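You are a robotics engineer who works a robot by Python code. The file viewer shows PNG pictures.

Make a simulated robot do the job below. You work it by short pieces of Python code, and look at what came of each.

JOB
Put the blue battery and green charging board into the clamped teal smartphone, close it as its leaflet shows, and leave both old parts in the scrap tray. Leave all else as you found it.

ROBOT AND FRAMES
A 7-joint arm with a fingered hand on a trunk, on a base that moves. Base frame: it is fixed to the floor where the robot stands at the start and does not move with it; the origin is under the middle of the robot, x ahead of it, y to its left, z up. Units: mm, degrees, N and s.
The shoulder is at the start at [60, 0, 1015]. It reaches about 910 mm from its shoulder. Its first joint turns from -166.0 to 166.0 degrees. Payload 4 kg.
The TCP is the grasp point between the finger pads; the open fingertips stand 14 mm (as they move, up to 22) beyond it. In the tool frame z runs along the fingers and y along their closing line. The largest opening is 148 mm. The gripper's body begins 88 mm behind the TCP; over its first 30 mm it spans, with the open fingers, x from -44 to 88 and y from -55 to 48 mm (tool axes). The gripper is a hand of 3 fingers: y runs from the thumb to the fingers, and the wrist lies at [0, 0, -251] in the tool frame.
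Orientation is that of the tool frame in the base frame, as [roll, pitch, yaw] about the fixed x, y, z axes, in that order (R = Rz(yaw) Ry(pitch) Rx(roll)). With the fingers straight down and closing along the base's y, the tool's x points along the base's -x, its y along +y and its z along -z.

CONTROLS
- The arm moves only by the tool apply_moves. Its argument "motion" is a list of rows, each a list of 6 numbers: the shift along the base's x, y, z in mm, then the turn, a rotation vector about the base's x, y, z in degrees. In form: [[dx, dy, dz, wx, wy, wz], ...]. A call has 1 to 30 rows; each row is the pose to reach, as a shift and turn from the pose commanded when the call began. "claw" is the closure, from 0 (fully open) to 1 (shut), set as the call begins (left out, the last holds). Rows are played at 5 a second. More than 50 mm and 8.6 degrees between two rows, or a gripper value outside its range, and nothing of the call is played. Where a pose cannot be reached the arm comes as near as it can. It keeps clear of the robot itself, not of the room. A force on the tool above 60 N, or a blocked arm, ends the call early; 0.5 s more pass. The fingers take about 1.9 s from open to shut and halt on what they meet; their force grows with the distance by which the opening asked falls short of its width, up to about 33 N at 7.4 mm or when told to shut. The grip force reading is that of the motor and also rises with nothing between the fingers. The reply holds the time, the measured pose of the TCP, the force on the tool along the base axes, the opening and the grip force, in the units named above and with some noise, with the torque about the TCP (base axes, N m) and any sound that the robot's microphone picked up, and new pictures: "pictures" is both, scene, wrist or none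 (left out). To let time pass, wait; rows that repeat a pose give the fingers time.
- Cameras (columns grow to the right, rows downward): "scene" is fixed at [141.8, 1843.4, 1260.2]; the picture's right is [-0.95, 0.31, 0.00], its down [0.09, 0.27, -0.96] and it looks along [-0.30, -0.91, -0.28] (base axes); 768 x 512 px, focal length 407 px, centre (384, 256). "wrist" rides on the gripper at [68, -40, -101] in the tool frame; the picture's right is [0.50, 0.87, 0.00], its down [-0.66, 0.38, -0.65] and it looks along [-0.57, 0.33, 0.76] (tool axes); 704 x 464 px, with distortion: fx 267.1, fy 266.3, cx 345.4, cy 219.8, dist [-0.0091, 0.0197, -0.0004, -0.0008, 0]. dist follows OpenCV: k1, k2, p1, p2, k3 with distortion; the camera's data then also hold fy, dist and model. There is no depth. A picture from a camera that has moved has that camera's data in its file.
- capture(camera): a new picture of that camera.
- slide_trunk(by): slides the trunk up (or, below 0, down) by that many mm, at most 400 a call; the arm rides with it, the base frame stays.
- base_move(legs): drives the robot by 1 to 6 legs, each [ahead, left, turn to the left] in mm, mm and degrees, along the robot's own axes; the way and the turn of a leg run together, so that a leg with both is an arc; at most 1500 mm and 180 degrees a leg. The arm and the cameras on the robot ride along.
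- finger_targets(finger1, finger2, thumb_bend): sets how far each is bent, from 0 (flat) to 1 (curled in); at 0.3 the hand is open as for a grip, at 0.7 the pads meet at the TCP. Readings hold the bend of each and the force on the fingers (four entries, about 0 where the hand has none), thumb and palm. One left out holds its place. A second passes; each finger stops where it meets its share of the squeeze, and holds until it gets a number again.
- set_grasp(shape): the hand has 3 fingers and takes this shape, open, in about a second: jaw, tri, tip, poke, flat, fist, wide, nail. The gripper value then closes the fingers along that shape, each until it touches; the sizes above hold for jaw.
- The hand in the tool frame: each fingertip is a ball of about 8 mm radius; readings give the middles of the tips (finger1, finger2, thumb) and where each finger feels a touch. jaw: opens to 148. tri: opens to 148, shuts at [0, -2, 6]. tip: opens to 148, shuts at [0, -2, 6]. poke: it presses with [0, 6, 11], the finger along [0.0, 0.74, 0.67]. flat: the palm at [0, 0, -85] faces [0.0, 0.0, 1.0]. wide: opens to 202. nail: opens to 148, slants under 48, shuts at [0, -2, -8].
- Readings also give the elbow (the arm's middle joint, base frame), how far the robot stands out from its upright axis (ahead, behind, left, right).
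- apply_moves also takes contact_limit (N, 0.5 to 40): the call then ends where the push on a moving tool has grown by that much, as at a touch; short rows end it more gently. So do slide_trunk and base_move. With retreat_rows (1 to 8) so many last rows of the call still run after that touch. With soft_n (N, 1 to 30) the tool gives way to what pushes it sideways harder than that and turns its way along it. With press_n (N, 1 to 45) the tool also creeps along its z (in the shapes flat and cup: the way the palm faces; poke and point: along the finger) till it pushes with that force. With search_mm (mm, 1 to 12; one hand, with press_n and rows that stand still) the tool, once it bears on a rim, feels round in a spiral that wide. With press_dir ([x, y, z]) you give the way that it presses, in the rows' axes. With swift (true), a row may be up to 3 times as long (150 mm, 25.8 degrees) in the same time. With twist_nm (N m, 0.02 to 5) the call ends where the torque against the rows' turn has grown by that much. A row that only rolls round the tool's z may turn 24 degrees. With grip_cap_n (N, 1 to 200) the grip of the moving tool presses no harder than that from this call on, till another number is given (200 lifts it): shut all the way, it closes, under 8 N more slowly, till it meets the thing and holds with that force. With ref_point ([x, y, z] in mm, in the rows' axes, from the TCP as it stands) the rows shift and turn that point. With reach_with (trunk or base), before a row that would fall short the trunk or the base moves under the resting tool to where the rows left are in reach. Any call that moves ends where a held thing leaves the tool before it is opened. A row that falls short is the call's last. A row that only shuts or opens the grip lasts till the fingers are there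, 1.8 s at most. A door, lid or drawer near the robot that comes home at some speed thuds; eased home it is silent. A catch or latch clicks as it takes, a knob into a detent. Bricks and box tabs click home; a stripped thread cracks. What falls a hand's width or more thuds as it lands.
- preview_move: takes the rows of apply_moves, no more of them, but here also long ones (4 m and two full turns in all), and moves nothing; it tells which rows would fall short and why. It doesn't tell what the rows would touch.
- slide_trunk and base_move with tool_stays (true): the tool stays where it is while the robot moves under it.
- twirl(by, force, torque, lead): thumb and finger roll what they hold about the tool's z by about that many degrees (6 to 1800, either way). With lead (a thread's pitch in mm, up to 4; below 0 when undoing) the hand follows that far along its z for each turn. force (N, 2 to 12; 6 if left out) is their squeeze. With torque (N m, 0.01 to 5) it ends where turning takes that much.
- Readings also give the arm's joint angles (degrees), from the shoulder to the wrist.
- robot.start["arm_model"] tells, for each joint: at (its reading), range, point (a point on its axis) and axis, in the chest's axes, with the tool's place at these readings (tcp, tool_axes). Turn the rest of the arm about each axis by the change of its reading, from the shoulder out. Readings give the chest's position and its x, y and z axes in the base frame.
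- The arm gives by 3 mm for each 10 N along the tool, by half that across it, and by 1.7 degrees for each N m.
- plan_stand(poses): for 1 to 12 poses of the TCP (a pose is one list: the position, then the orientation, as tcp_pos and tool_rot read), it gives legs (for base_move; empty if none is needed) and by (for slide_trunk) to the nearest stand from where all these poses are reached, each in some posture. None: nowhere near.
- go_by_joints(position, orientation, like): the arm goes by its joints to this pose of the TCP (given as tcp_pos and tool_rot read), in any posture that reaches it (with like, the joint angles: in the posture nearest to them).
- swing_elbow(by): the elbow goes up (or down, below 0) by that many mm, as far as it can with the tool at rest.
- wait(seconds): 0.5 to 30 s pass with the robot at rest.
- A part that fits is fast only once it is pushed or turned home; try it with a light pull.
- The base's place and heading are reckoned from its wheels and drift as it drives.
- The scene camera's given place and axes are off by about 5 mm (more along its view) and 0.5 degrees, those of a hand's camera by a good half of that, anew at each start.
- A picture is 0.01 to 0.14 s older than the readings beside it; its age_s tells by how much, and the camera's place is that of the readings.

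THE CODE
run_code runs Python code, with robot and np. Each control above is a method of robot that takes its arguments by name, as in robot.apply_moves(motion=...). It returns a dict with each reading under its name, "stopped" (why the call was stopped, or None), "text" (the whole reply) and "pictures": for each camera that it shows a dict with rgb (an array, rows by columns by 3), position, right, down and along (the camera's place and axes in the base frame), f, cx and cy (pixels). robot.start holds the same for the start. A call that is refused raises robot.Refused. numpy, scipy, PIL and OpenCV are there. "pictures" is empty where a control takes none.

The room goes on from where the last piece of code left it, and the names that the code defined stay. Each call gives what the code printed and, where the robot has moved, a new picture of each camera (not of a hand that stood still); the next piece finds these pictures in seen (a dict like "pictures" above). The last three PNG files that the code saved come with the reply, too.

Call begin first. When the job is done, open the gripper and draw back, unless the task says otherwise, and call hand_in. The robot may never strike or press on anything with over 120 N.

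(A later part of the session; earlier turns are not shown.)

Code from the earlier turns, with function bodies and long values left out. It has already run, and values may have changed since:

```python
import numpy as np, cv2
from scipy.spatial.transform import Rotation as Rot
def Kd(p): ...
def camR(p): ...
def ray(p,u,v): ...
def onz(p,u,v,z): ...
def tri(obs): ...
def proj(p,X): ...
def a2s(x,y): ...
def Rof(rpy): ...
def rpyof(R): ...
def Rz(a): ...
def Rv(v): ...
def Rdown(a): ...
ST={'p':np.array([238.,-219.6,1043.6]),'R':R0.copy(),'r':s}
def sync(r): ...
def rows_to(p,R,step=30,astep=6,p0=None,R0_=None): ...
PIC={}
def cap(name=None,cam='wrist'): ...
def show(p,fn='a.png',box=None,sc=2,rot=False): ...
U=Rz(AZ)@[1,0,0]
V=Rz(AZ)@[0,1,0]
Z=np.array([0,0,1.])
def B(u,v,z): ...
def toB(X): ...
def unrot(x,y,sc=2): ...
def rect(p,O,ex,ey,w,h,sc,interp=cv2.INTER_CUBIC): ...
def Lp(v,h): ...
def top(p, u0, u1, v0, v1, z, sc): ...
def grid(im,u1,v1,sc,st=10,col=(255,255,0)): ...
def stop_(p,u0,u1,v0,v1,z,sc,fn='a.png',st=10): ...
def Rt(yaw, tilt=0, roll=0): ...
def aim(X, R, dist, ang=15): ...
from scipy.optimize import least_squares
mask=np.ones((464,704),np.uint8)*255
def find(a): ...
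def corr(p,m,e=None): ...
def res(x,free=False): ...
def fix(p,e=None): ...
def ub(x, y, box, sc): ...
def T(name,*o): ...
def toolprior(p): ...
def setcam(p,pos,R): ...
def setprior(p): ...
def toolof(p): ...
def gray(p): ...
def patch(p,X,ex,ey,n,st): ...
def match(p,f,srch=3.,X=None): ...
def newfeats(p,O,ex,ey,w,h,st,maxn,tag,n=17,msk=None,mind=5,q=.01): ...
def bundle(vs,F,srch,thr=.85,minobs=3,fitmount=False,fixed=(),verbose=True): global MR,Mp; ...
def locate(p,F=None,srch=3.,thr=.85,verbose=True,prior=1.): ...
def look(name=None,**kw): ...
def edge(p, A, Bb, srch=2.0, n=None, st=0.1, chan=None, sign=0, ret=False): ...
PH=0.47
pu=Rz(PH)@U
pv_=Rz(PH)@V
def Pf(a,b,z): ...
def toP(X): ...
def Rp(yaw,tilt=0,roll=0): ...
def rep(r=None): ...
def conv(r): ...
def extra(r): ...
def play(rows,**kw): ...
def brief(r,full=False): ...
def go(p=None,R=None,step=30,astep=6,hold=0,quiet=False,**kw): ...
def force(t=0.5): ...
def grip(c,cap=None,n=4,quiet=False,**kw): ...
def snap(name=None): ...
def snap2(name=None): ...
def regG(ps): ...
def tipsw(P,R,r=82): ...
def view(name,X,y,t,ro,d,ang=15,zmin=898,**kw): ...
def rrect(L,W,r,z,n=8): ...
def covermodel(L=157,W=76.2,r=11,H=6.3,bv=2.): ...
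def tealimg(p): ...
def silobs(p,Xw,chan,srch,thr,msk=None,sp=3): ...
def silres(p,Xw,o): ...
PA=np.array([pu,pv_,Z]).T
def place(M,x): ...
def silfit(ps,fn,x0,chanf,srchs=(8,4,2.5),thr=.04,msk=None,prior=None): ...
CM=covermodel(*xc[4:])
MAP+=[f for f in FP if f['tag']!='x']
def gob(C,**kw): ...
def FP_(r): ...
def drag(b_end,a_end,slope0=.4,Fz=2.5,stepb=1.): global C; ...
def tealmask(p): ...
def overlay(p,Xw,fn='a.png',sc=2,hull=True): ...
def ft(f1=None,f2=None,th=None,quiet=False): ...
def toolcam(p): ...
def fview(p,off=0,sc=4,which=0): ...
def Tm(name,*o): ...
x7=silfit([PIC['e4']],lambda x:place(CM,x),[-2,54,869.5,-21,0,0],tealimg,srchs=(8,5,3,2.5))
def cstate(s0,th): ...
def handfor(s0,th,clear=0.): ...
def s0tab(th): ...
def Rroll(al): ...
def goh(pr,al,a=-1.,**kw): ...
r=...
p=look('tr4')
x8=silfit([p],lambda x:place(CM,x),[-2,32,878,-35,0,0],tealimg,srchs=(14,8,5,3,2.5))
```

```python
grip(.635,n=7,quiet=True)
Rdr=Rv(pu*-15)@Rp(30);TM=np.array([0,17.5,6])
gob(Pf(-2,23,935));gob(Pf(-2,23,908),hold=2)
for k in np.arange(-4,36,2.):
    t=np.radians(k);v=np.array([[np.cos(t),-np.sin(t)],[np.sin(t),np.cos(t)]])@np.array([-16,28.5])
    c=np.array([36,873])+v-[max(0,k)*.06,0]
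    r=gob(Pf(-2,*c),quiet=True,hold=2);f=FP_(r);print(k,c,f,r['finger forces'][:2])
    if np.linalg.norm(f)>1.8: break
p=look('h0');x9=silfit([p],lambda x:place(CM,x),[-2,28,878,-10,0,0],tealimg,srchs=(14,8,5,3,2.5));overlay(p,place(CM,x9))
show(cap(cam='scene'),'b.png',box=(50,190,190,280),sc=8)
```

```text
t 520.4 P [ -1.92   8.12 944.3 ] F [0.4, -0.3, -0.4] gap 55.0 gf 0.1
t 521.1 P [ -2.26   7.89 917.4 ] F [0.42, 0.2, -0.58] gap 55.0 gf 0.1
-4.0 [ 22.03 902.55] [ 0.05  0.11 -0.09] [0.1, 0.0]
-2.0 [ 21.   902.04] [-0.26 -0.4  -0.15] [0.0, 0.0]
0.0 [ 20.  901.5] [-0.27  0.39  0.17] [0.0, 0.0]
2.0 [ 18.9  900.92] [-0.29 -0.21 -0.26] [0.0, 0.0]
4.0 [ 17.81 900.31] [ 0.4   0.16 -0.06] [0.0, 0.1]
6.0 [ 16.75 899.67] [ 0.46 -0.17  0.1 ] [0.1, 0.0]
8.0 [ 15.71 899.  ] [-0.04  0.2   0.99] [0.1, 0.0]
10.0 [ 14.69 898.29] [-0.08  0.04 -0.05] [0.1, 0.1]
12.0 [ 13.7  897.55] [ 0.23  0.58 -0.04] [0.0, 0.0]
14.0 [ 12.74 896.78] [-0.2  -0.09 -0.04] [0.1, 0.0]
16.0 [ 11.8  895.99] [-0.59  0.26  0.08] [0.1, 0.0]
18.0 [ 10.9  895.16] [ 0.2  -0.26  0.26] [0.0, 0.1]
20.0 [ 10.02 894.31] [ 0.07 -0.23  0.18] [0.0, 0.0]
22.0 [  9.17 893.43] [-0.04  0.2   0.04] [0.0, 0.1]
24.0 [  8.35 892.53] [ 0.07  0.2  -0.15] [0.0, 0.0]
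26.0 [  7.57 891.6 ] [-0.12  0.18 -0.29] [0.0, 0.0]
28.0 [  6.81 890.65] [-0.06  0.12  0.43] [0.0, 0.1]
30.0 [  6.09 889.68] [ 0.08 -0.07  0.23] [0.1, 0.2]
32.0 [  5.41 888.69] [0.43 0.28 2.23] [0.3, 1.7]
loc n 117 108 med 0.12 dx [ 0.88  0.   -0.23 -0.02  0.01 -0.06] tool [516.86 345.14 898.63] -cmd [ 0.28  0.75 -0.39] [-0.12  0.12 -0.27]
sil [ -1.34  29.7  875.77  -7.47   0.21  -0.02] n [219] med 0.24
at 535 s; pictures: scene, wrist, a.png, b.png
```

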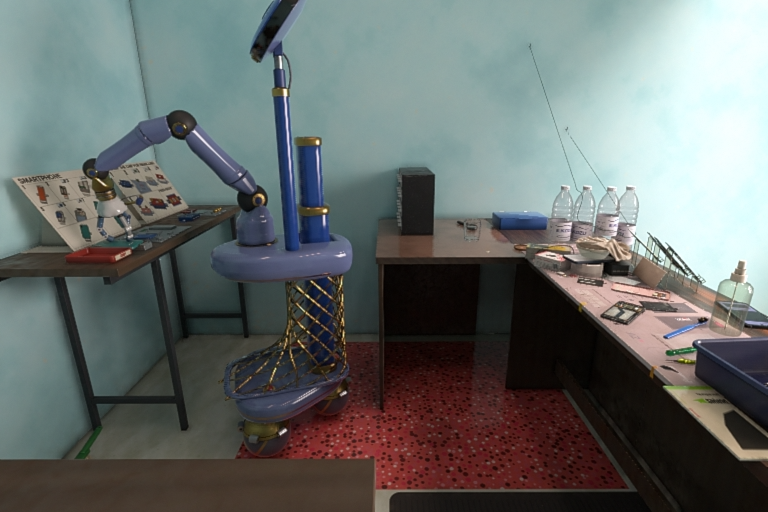

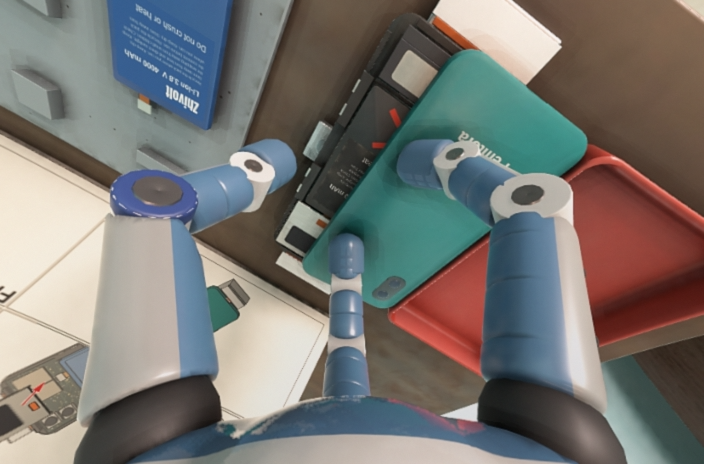

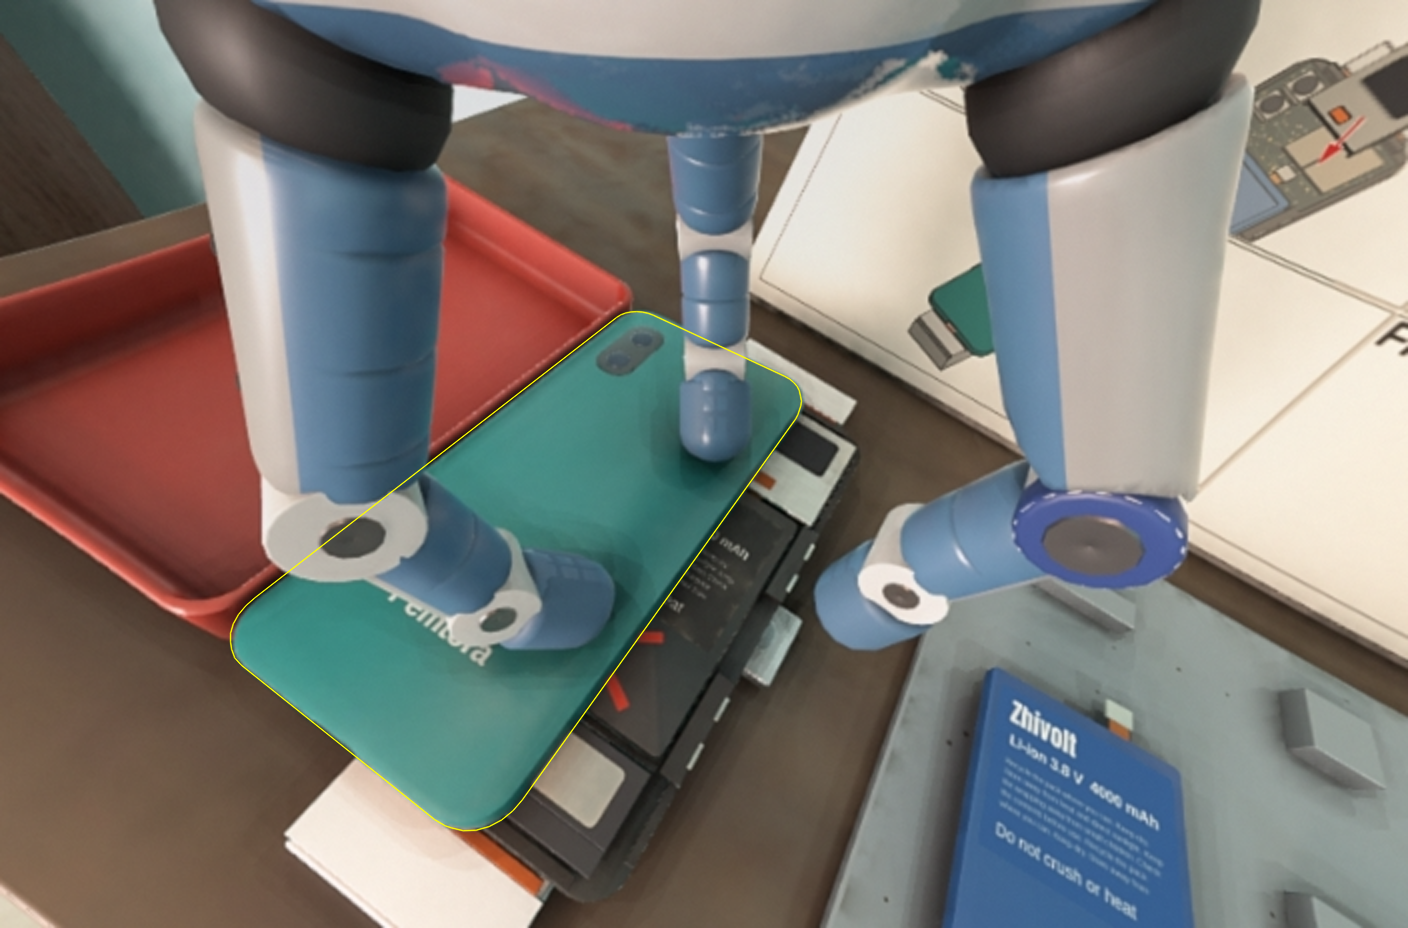

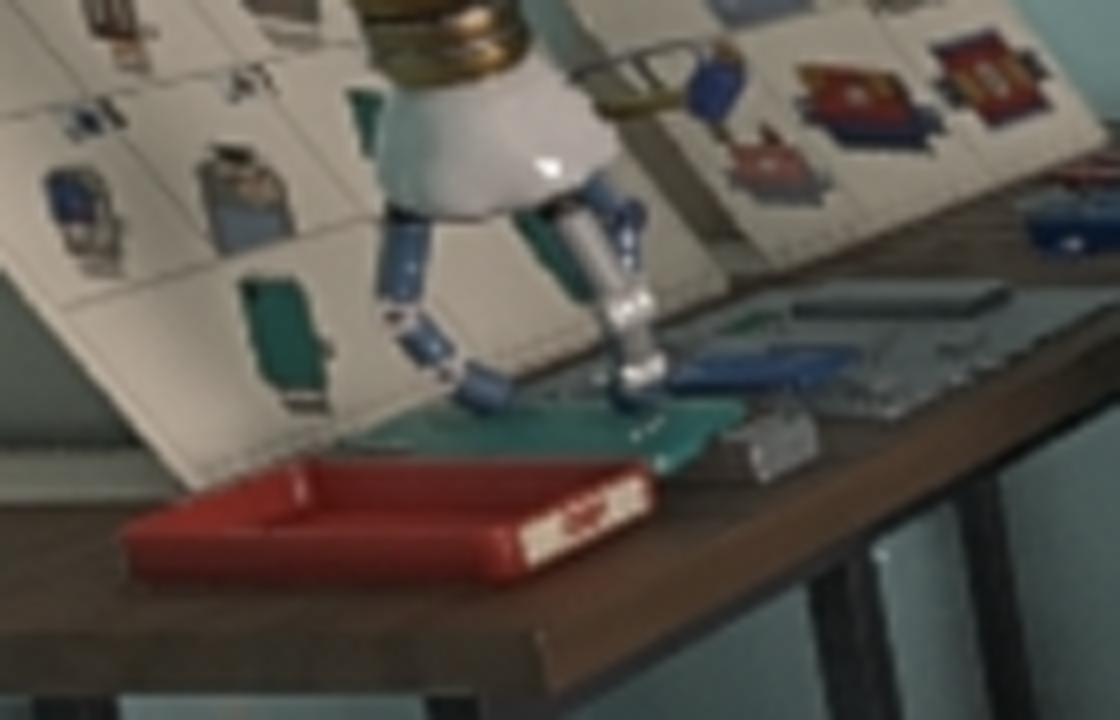

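```python
gob(Pf(-2,5.4,894),step=.7);gob(Pf(-2,5.4,935))
go(Pf(-1,165,935),Rp(30),claw=.435,hold=4)
p=look('h1')
r=go(Pf(-1,165,873.5),contact_limit=2.5,hold=2)
if not r['stopped']:
    for b in np.arange(188,170,-2.):
        r=go(Pf(-1,b-25,873.5),quiet=True,hold=2);f=FP_(r);print(b,f,r['finger forces'],extra(r))
        if np.linalg.norm(f)>2.5: break
    go(ST['p']+pv_*4,step=2)
go(ST['p']+Z*55)
go(Pf(-1,122,930),claw=.635,hold=4)
r=go(Pf(-1,122,875),contact_limit=2.5,hold=2)
if not r['stopped']:
    go(Pf(-1,171.5,875),contact_limit=4,step=3,hold=2);go(ST['p']-pv_*8,step=5)
go(ST['p']+Z*60)
go(Pf(-20,50,955),Rp(0),claw=0,hold=6)
p=look('h2');x9=silfit([p],lambda x:place(CM,x),[-1.5,18,877,-6,0,0],tealimg,srchs=(14,8,5,3,2.5));stop_(p,420,620,300,580,872,4)
```

```text
t 537.3 P [ -1.37 -10.49 903.51] F [-0.8, -0.7, -0.5] gap 55.3 gf 0.1
t 538.2 P [ -0.27 -10.   944.81] F [-0.5, -0.7, -1.1] gap 55.3 gf 0.1
t 540.2 P [ -0.73 165.79 932.17] F [0.19, 0.25, -0.03] gap 82.8 gf 0.1
loc n 0 0 med None dx [0. 0. 0. 0. 0. 0.] tool [516.34 519.9  932.38] -cmd [ 0.2   0.57 -2.62] [ 0.09  0.16 -0.03]
t 543.7 P [ -0.89 165.3  873.37] F [-0.35, -0.07, 0.0] gap 82.8 gf 0.1
188.0 [-0.06 -0.26 -0.34] [0.0, 0.0, 0.0, 0.0, 0.0, 0.0] {}
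186.0 [-0.11 -0.28 -0.1 ] [0.1, 0.0, 0.0, 0.0, 0.1, 0.0] {}
184.0 [-0.08 -0.11 -0.12] [0.0, 0.1, 0.1, 0.1, 0.1, 0.1] {}
182.0 [-0.    0.17  0.25] [0.1, 0.1, 0.1, 0.0, 0.1, 0.0] {}
180.0 [0.22 0.18 0.12] [0.2, 0.1, 0.0, 0.1, 0.1, 0.0] {}
178.0 [0.18 0.09 0.42] [0.1, 0.1, 0.0, 0.1, 0.1, 0.1] {}
176.0 [-0.02  0.14 -0.12] [0.1, 0.2, 0.0, 0.0, 0.1, 0.0] {}
174.0 [ 0.2   0.64 -0.07] [0.0, 0.2, 0.0, 0.0, 0.1, 0.0] {}
172.0 [-0.47  0.2   0.06] [0.0, 0.0, 0.1, 0.0, 0.1, 0.1] {}
t 550.7 P [ -0.58 150.22 873.47] F [-0.2, -0.8, 0.2] gap 83.1 gf 0.0
t 551.6 P [  0.6  151.15 927.77] F [0.9, 0.1, -0.3] gap 83.1 gf 0.0
t 553.0 P [  0.69 120.7  928.88] F [-0.01, -0.22, -0.11] gap 52.9 gf 0.1
t 555.8 P [  1.54 122.87 873.08] F [-0.16, -0.22, -0.1] gap 53.3 gf 0.0
t 559.8 P [  0.21 172.11 873.57] F [-0.18, -0.31, -0.22] gap 53.3 gf 0.1
t 560.5 P [ -1.99 163.24 873.57] F [-0.4, 0.2, 1.2] gap 53.3 gf 0.0
t 561.4 P [ -1.05 162.95 933.47] F [0.7, 0.7, 0.7] gap 53.3 gf 0.1
t 563.6 P [-18.95  49.14 954.69] F [0.05, -0.26, -0.19] gap 147.3 gf 0.0
loc n 59 57 med 0.11 dx [ 0.38 -0.17  0.16 -0.05  0.01  0.02] tool [499.29 403.02 953.93] -cmd [ 1.2  -1.16 -1.07] [ 0.3   0.03 -0.22]
sil [ -0.94  16.08 878.78  -4.52   1.15  -0.33] n [187] med 0.23
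at 564 s; pictures: scene, wrist, a.png
```

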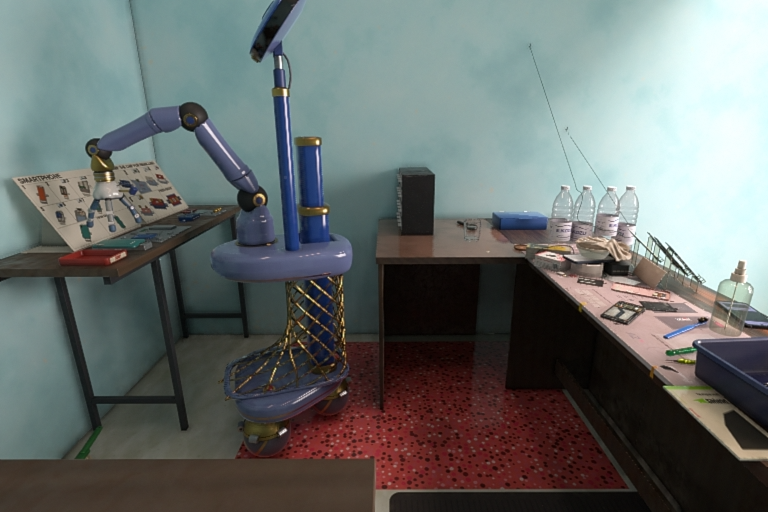

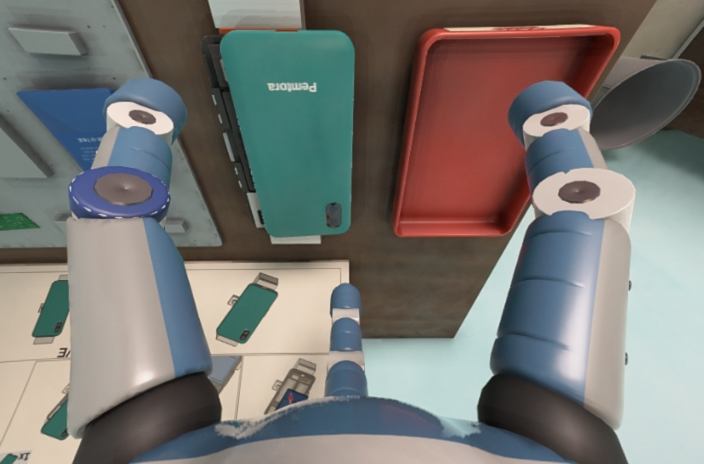

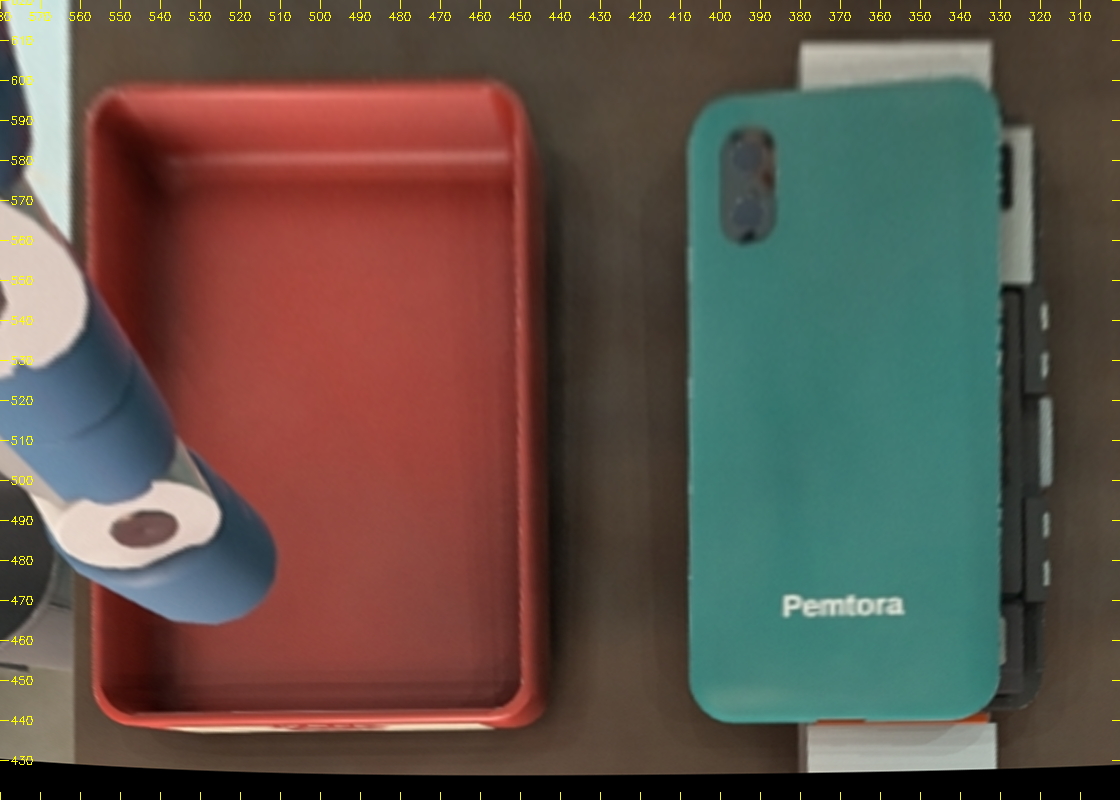

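```python
grip(.11,n=5)
go(Pf(-1,63.5-37,915),Rp(30));go(Pf(-1,63.5-37,890),hold=2);p=look('h3')
r=go(Pf(-1,63.5-37,878.5),contact_limit=2,hold=2);rep()
if not r['stopped']:
    for b in np.arange(62,44,-1.5):
        r=go(Pf(-1,b-37,878.5),quiet=True,hold=2);f=FP_(r);print(b,f,r['finger forces'],extra(r))
        if np.linalg.norm(f)>1.5 or max(r['finger forces'])>.8: break
p=look('h4');x9=silfit([p],lambda x:place(CM,x),[-1,1,878,-2,0,0],tealimg,srchs=(14,8,5,3,2.5));overlay(p,place(CM,x9))
```

```text
F [0.14, 0.17, -0.1] T [-0.01, 0.03, 0.01] gap 131.0 gf 0.1 ff [0.1, 0.0, 0.0, 0.1, 0.1, 0.0] tips [[63.1, 37.4, 5.6], [-63.8, 36.6, 5.4], [0.0, -73.8, 5.9]] {}
t 567.5 P [  0.73  26.62 913.7 ] F [0.1, 0.2, -0.1] gap 130.9 gf 0.1
t 568.2 P [ -2.68  24.52 889.2 ] F [0.08, 0.08, -0.68] gap 130.9 gf 0.0
loc n 21 21 med 0.17 dx [ 0.37  0.17 -0.04 -0.04  0.04  0.04] tool [516.37 379.36 889.17] -cmd [-0.91 -1.48 -0.83] [-0.13  0.31 -0.24]
t 569.7 P [ -1.06  25.37 878.6 ] F [0.11, 0.58, -0.27] gap 130.9 gf 0.1
 F [0.11, 0.58, -0.27] T [-0.03, 0.02, 0.0] gap 130.9 gf 0.1 ff [0.1, 0.0, 0.1, 0.0, 0.0, 0.0] tips [[63.1, 37.4, 5.6], [-63.8, 36.6, 5.4], [0.0, -73.8, 5.9]] {}
62.0 [-0.02 -0.48 -0.09] [0.0, 0.1, 0.0, 0.0, 0.0, 0.0] {}
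60.5 [ 0.06  0.25 -0.09] [0.0, 0.0, 0.1, 0.0, 0.0, 0.0] {}
59.0 [ 0.08  0.14 -0.13] [0.1, 0.1, 0.1, 0.1, 0.0, 0.0] {}
57.5 [ 0.12 -0.24 -0.24] [0.1, 0.0, 0.1, 0.0, 0.1, 0.0] {}
56.0 [-0.12 -0.03 -0.14] [0.0, 0.0, 0.0, 0.0, 0.0, 0.0] {}
54.5 [ 0.08  0.05 -0.04] [0.0, 0.0, 0.0, 0.0, 0.0, 0.0] {}
53.0 [ 0.29 -0.12 -0.02] [0.1, 0.0, 0.0, 0.0, 0.1, 0.2] {}
51.5 [0.26 0.13 0.1 ] [0.0, 0.0, 0.0, 0.0, 0.0, 0.0] {}
50.0 [-0.03 -0.    0.45] [0.0, 0.0, 0.0, 0.1, 0.0, 0.0] {}
48.5 [-0.13 -0.2  -0.43] [0.1, 0.0, 0.0, 0.0, 0.0, 0.1] {}
47.0 [ 0.51 -0.14 -0.23] [0.1, 0.2, 0.0, 0.1, 0.0, 0.1] {}
45.5 [-0.01  0.18 -0.07] [0.2, 0.1, 0.0, 0.0, 0.0, 0.1] {}
loc n 24 23 med 0.11 dx [ 1.27 -0.04 -0.4  -0.01 -0.01  0.03] tool [518.58 362.67 877.29] -cmd [ 1.15 -0.17 -1.21] [-0.18  0.3  -0.23]
sil [ -0.71  -0.35 875.88   0.13  -0.3   -0.09] n [264] med 0.17
at 579 s; pictures: scene, wrist, a.png
```

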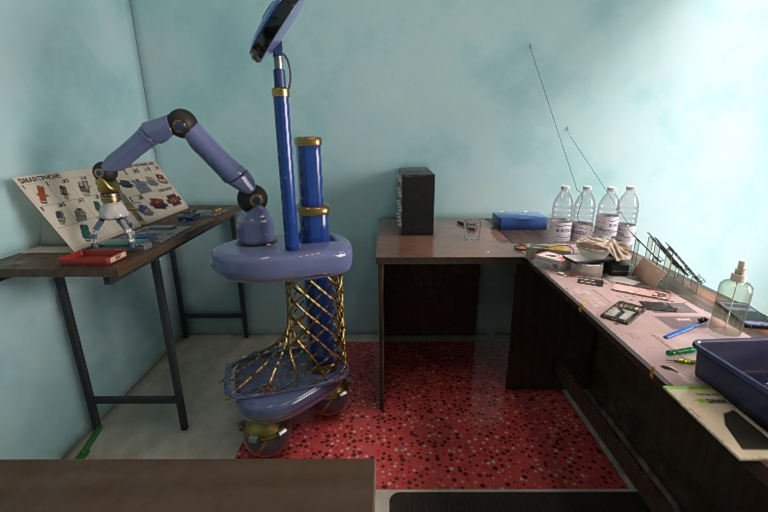

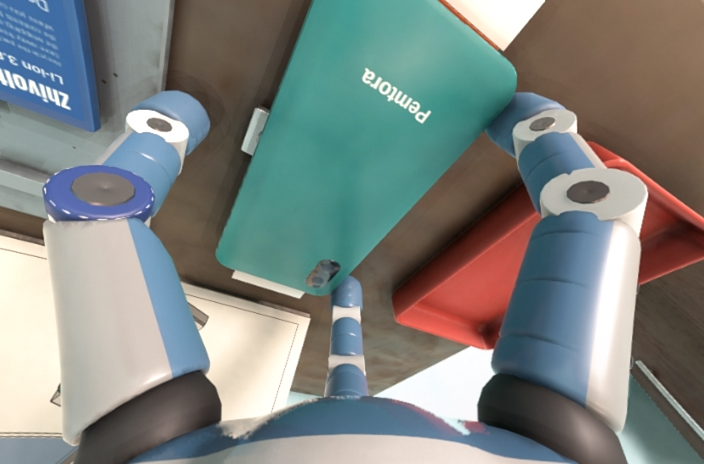

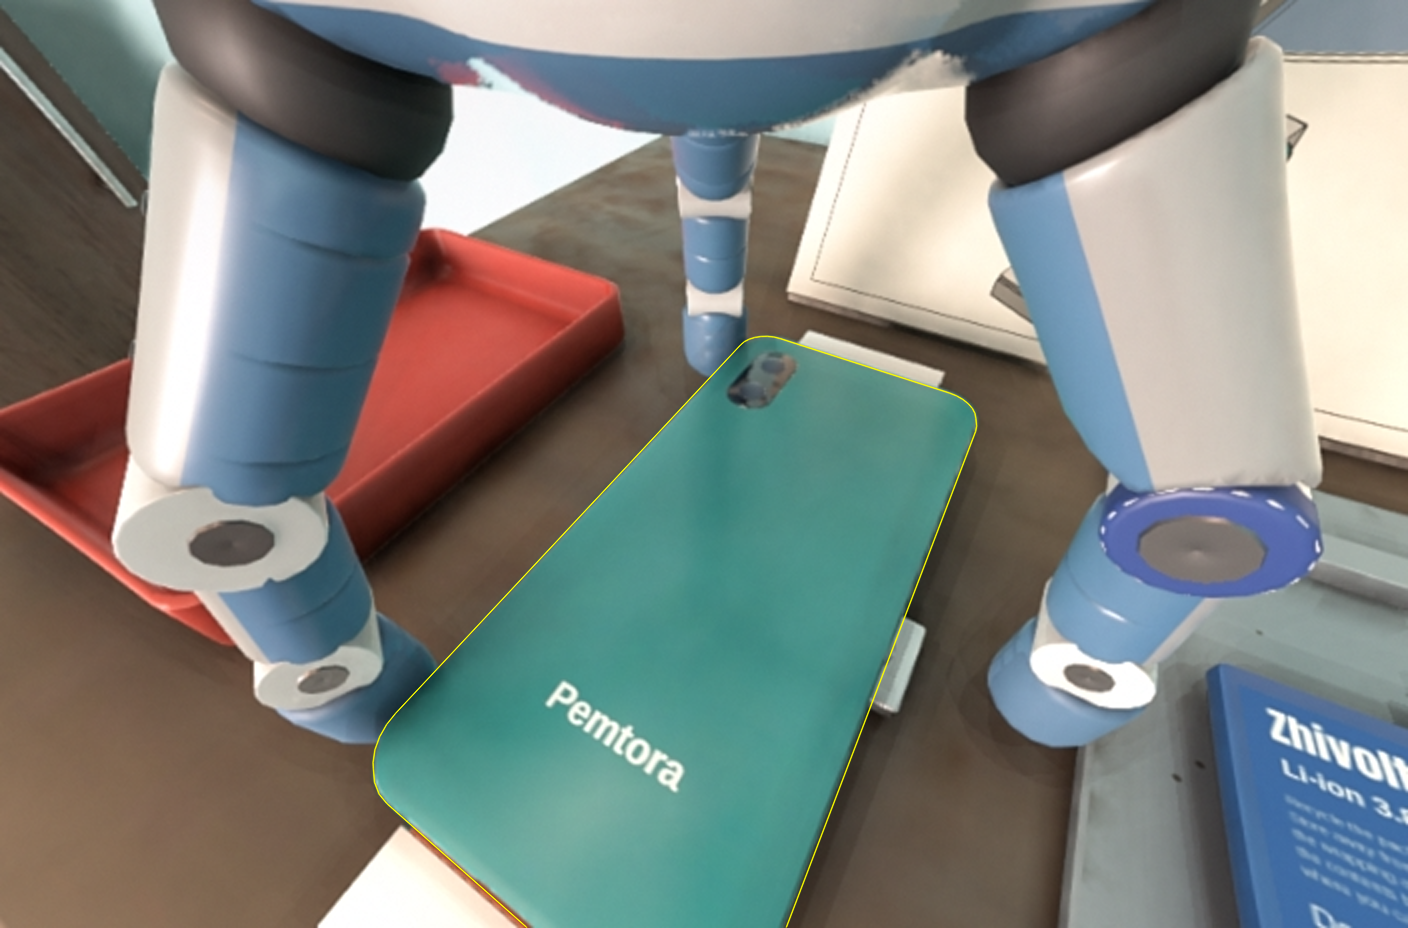

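```python
def servo(P,R=None,tol=.25,atol=.12,n=4,name=None,gain=.9,F=None,**kw):
    R=ST['R'].copy() if R is None else R
    for i in range(n+1):
        p=look(name,verbose=False,F=F);e=P-p['t'];w=Rot.from_matrix(R@p['R'].T).as_rotvec(degrees=True)
        if (np.abs(e).max()<tol and np.abs(w).max()<atol) or i==n or p['nin']<5: break
        r=go(ST['p']+gain*e,Rv(gain*w)@ST['R'],hold=2,quiet=True,**kw)
        if r['stopped']: break
    print('servo',i,'err',e@PA,w@PA,'nin',p['nin']);return p
go(Pf(-.5,15,878),hold=2,step=3)
grip(.17,n=3,quiet=True)
p=servo(Pf(-.5,15.3,876.2),Rp(30))
grip(1,5,n=14)
p=look('h5');rep()
P0=ST['p'].copy()
for dz in (1,2,3,4,6,8,11,15,20):
    r=go(P0+Z*dz,quiet=True,hold=2);print(dz,end='');rep(r)
    if r['stopped'] or r['mean force'][2]<-2.5: break
p=look('h6');x9=silfit([p],lambda x:place(CM,x),[-.5,0,876.5+dz,0,0,0],tealimg,srchs=(10,5,3,2.5));overlay(p,place(CM,x9))
```

```text
t 579.7 P [  0.35  13.92 877.7 ] F [0.19, 0.26, -0.16] gap 130.9 gf 0.0
servo 4 err [ 0.03 -0.36 -0.62] [ 0.01 -0.06 -0.04] nin 8
 F [0.42, 0.83, 0.09] T [0.01, -0.02, 0.0] gap 90.0 gf 4.8 ff [3.4, 4.1, 0.0, 0.0, 6.2, 0.0] tips [[41.9, 27.6, 5.5], [-42.6, 26.3, 5.6], [0.1, -59.9, 5.8]] {'touch': [[41.7, 21.1, 5.3], [-42.1, 20.0, 6.1], [-0.1, -54.3, 6.7]]}
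loc n 8 8 med 0.12 dx [ 0.24 -0.38 -0.41 -0.03  0.03 -0.01] tool [517.84 370.32 876.67] -cmd [ 0.61  0.94 -0.81] [-0.12 -0.02  0.01]
 F [0.55, 1.26, 0.45] T [-0.01, -0.01, 0.03] gap 90.0 gf 5.2 ff [3.4, 4.1, 0.1, 0.0, 6.3, 0.1] tips [[41.9, 27.6, 5.5], [-42.6, 26.3, 5.6], [0.1, -59.9, 5.8]] {'touch': [[41.4, 21.5, 5.6], [-42.3, 20.9, 5.7], [0.0, -54.4, 5.8]]}
1 F [1.04, 1.37, -0.44] T [0.03, 0.0, 0.02] gap 90.0 gf 4.7 ff [3.3, 4.1, 0.0, 0.0, 6.2, 0.0] tips [[41.7, 28.1, 4.3], [-42.2, 27.8, 6.2], [-0.3, -59.1, 6.6]] {'touch': [[42.3, 22.1, 5.1], [-41.5, 22.3, 6.0], [-0.3, -54.4, 4.6]]}
2 F [0.62, 1.64, -0.37] T [-0.02, 0.0, 0.02] gap 90.0 gf 4.8 ff [3.6, 4.2, 0.0, 0.1, 5.7, 0.0] tips [[41.7, 28.1, 4.3], [-42.2, 27.8, 6.2], [-0.3, -59.1, 6.6]] {'touch': [[41.5, 22.2, 5.4], [-42.0, 22.5, 5.9], [0.0, -54.1, 6.3]]}
3 F [0.86, 0.98, -0.34] T [-0.02, 0.02, 0.04] gap 89.9 gf 4.9 ff [3.2, 3.9, 0.1, 0.1, 6.3, 0.2] tips [[41.7, 28.1, 4.3], [-42.2, 27.8, 6.2], [-0.3, -59.1, 6.6]] {'touch': [[41.1, 21.4, 4.5], [-42.2, 21.8, 4.7], [0.2, -54.3, 6.0]]}
4 F [0.02, 0.04, -0.19] T [0.04, -0.01, 0.0] gap 89.8 gf 5.3 ff [3.1, 3.4, 0.0, 0.1, 6.6, 0.0] tips [[41.7, 28.1, 4.3], [-42.2, 27.2, 5.3], [-0.3, -59.1, 6.6]] {'touch': [[41.4, 20.9, 5.0], [-42.1, 21.8, 4.7], [-0.5, -54.9, 6.2]]}
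6 F [0.28, 0.14, 0.17] T [-0.01, -0.02, 0.03] gap 89.6 gf 4.8 ff [3.0, 3.5, 0.0, 0.0, 6.5, 0.0] tips [[41.7, 28.1, 4.3], [-42.2, 27.2, 5.3], [-0.3, -59.1, 6.6]] {'touch': [[42.5, 21.2, 5.0], [-42.0, 21.3, 4.9], [0.1, -54.7, 5.9]]}
8 F [0.28, 0.07, -0.34] T [0.01, 0.06, 0.02] gap 89.6 gf 5.1 ff [3.1, 3.5, 0.0, 0.0, 6.5, 0.1] tips [[41.7, 28.1, 4.3], [-42.2, 27.2, 5.3], [-0.3, -59.1, 6.6]] {'touch': [[41.6, 21.5, 4.8], [-41.6, 21.1, 5.2], [0.7, -54.2, 5.6]]}
11 F [-0.16, 0.18, 0.02] T [-0.04, -0.01, -0.03] gap 89.6 gf 4.9 ff [3.0, 3.5, 0.0, 0.0, 6.6, 0.0] tips [[41.7, 28.1, 4.3], [-42.2, 27.2, 5.3], [-0.3, -59.1, 6.6]] {'touch': [[42.7, 20.8, 5.6], [-41.9, 20.6, 4.3], [0.3, -53.4, 6.7]]}
15 F [0.31, 0.29, -0.26] T [-0.01, -0.02, -0.02] gap 89.6 gf 5.0 ff [3.2, 3.6, 0.1, 0.0, 6.9, 0.1] tips [[41.7, 27.2, 4.8], [-41.8, 27.4, 6.1], [-0.3, -60.0, 5.8]] {'touch': [[43.2, 20.7, 4.8], [-42.8, 21.1, 6.8], [-1.0, -55.4, 5.1]]}
20 F [-0.02, 0.02, -0.25] T [-0.03, 0.02, 0.05] gap 89.6 gf 4.6 ff [3.3, 3.6, 0.0, 0.1, 6.7, 0.1] tips [[41.7, 27.2, 4.8], [-41.8, 27.4, 6.1], [-0.3, -60.0, 5.8]] {'touch': [[41.4, 21.0, 5.1], [-42.6, 20.4, 6.2], [0.1, -55.1, 6.1]]}
loc n 25 25 med 0.1 dx [ 0.26  0.15  0.23 -0.01  0.01  0.01] tool [518.26 368.91 896.02] -cmd [ 1.03 -0.47 -1.47] [-0.09  0.03 -0.01]
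sil [ -0.81  -1.78 895.63  -1.56  -0.32   0.06] n [236] med 0.26
at 598 s; pictures: scene, wrist, a.png
```

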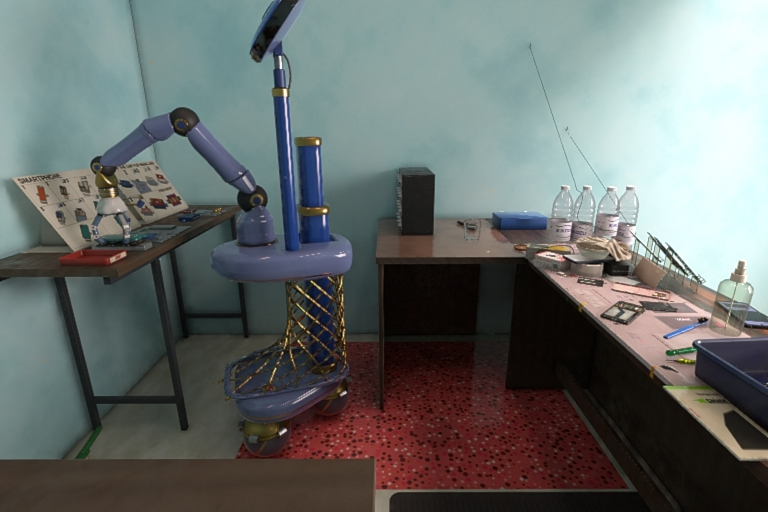

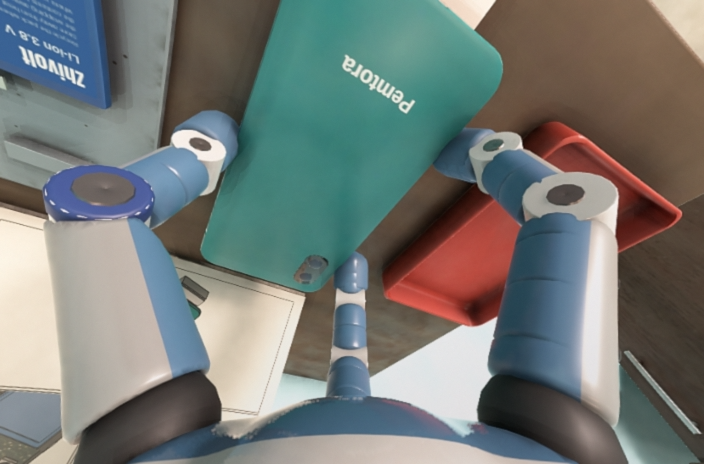

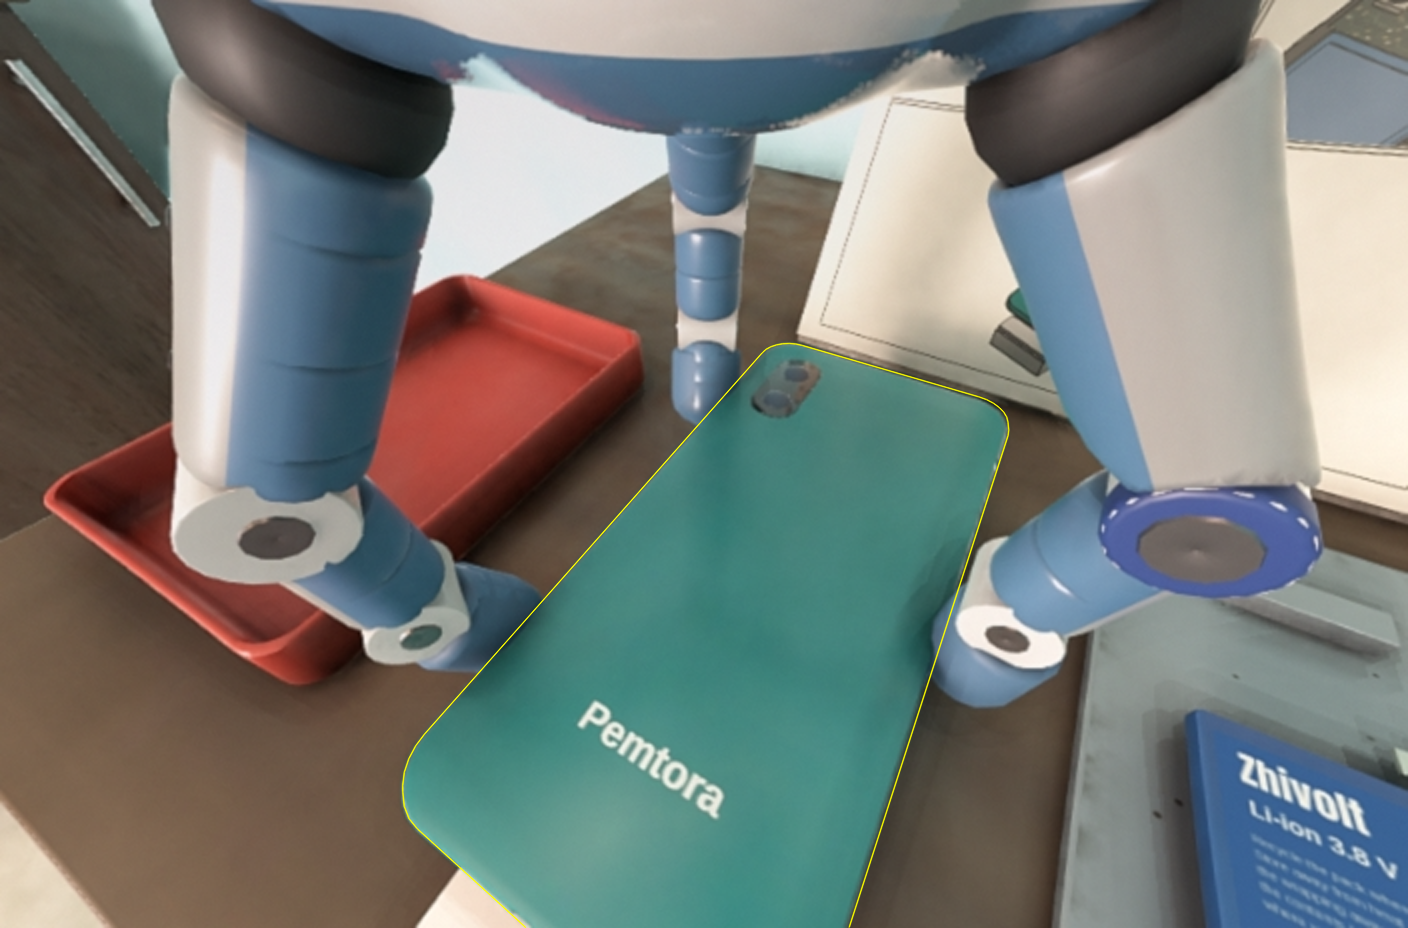

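```python
def fitrect(ps,c,size,z,ang=PH,srch=2.,chan=None,frac=.7,fixz=False,verbose=True):
    # c in B coords (u,v); returns u,v,L,W,ang,z
    x=np.array([c[0],c[1],size[0],size[1],ang,z],float)
    def corners(x): 
        a=Rz(x[4])@U;b=Rz(x[4])@V;o=B(x[0],x[1],x[5]);return [o+a*sx*x[2]/2+b*sy*x[3]/2 for sx,sy in((1,1),(-1,1),(-1,-1),(1,-1))]
    for sr in (srch,srch/2):
        O=[];Cn=corners(x)
        for p in ps:
            for k in range(4):
                A_,B_=Cn[k],Cn[(k+1)%4];m=(1-frac)/2;A2=A_+(B_-A_)*m;B2=B_+(A_-B_)*m
                uv=proj(p,[A2,B2,(A2+B2)/2])
                if uv.min()<4 or uv[:,0].max()>699 or uv[:,1].max()>459 or mask[uv[:,1].astype(int),uv[:,0].astype(int)].min()==0: continue
                e0,e1_,sd=edge(p,A2,B2,sr,chan=chan)
                if sd<.15:
                    for e in(e0,e1_): O.append((k,*ray(p,*proj(p,B(*e))[0])))
        def rs(y):
            Cn=corners(y);o=[]
            for k,oo,rr_ in O:
                X=oo+rr_*(y[5]-oo[2])/rr_[2];d=Cn[(k+1)%4]-Cn[k];o.append(np.cross(d/np.linalg.norm(d),X-Cn[k])[2])
            return np.r_[o,(y[5]-z)*(30 if fixz else .05),(y[4]-ang)*.02]
        s_=least_squares(rs,x,loss='cauchy',f_scale=.1);x=s_.x
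    if verbose: print('rect',x,'n',len(O)//2,'med',np.median(np.abs(s_.fun)).round(2))
    return x
cvs=[PIC['c%d'%i] for i in range(12)]
REST={}
for nm,c,sz,z in [('long',(530.5,50.5),(100,44),862.3),('mid',(520,141),(50,33),859),('sq',(603,141.5),(21,20),859),('farn',(601,226),(11,35),859),('n1',(452,224.5),(11,30),859),('n2',(452,140.5),(11,30),859),('board',(596.5,80),(18,48),853.4),('batt',(513,222),(74,58),864)]:
    print(nm,end=' ');REST[nm]=fitrect(cvs,c,sz,z,ang={'board':6,'batt':4}.get(nm,PH),srch=2.5)
```

```text
long rect [530.58  51.27 100.32  43.92   0.4  863.77] n 21 med 0.05
mid rect [519.98 141.22  50.06  33.88   0.44 859.21] n 48 med 0.05
sq rect [601.99 141.86  22.26  19.85   0.74 860.56] n 46 med 0.08
farn rect [601.41 226.95  11.02  35.74   0.61 859.19] n 47 med 0.08
n1 rect [451.26 225.73  11.02  29.85   0.64 859.29] n 38 med 0.05
n2 rect [452.   140.75  11.07  29.73   0.52 859.19] n 46 med 0.07
board rect [599.68  77.66  18.85  49.32   6.17 852.68] n 37 med 0.07
batt rect [513.46 222.47  75.26  57.76   4.08 863.5 ] n 46 med 0.08
at 598 s; pictures: none, as the robot has not moved
```

```python
COVER_F=[f for f in MAP if f['tag'] in('oldbatt','spk','shield','frame','main')]
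go(ST['p']+Z*8,quiet=True)
r=go(B(508.7,67.6,905),step=10,hold=2);rep()
p=servo(B(508.7,67.6,878),n=2,tol=.6) if not go(B(508.7,67.6,879),step=5,hold=2)['stopped'] else None
P0=ST['p'].copy()
for dz in np.arange(4,16,.7):
    r=go(P0-Z*dz,quiet=True,hold=2);f=FP_(r)
    if dz>7: print(round(dz,1),f,r['finger forces'],r.get('touch'))
    if f[2]>1 or r['stopped']: break
p=look('h7');x9=silfit([p],lambda x:place(CM,x),[-13,-303,867,0,0,0],tealimg,srchs=(10,5,3,2.5));overlay(p,place(CM,x9))
```

```text
t 605.8 P [ -12.74 -288.34  903.76] F [0.13, -0.12, 0.01] gap 89.3 gf 4.3
 F [0.13, -0.12, 0.01] T [0.03, 0.02, 0.01] gap 89.3 gf 4.3 ff [3.6, 3.8, 0.0, 0.1, 7.4, 0.0] tips [[41.7, 27.2, 4.8], [-42.0, 26.6, 5.9], [-0.3, -60.0, 5.8]] {'touch': [[41.2, 20.1, 4.8], [-42.7, 19.8, 6.6], [-0.1, -54.1, 3.9]]}
t 607.6 P [ -11.38 -287.36  877.26] F [0.03, 0.14, -0.01] gap 89.3 gf 5.2
servo 1 err [-0.33 -0.19 -0.24] [ 0.05 -0.03  0.04] nin 27
7.5 [ 0.12 -0.46 -0.14] [3.6, 3.6, 0.0, 0.0, 7.2, 0.1] [[42.1, 20.0, 6.0], [-41.5, 20.7, 5.5], [-0.2, -55.1, 4.0]]
8.2 [ 0.17 -0.11 -0.02] [3.5, 3.7, 0.1, 0.0, 7.1, 0.0] [[42.4, 20.7, 5.5], [-42.0, 20.0, 4.4], [0.5, -54.9, 4.5]]
8.9 [0.14 0.47 0.  ] [3.4, 3.5, 0.1, 0.1, 6.8, 0.1] [[40.4, 20.4, 6.3], [-41.7, 19.8, 6.4], [0.0, -55.9, 4.8]]
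9.6 [ 0.01  0.32 -0.23] [3.4, 3.2, 0.1, 0.0, 6.5, 0.0] [[40.6, 20.2, 6.2], [-41.7, 19.9, 6.4], [-0.1, -55.1, 5.3]]
10.3 [0.15 0.1  1.33] [4.3, 3.9, 0.0, 0.0, 6.3, 0.0] [[42.5, 20.9, 8.3], [-41.3, 20.8, 7.4], [0.2, -54.4, 4.8]]
loc n 29 17 med 0.29 dx [-0.33 -0.11  0.02  0.05 -0.04 -0.04] tool [509.29  67.89 868.58] -cmd [ 0.75 -0.49 -0.58] [-0.06 -0.02 -0.07]
sil [ -12.77 -304.41  865.86    3.64   -2.25   -1.11] n [123] med 0.18
at 617 s; pictures: scene, wrist, a.png
```

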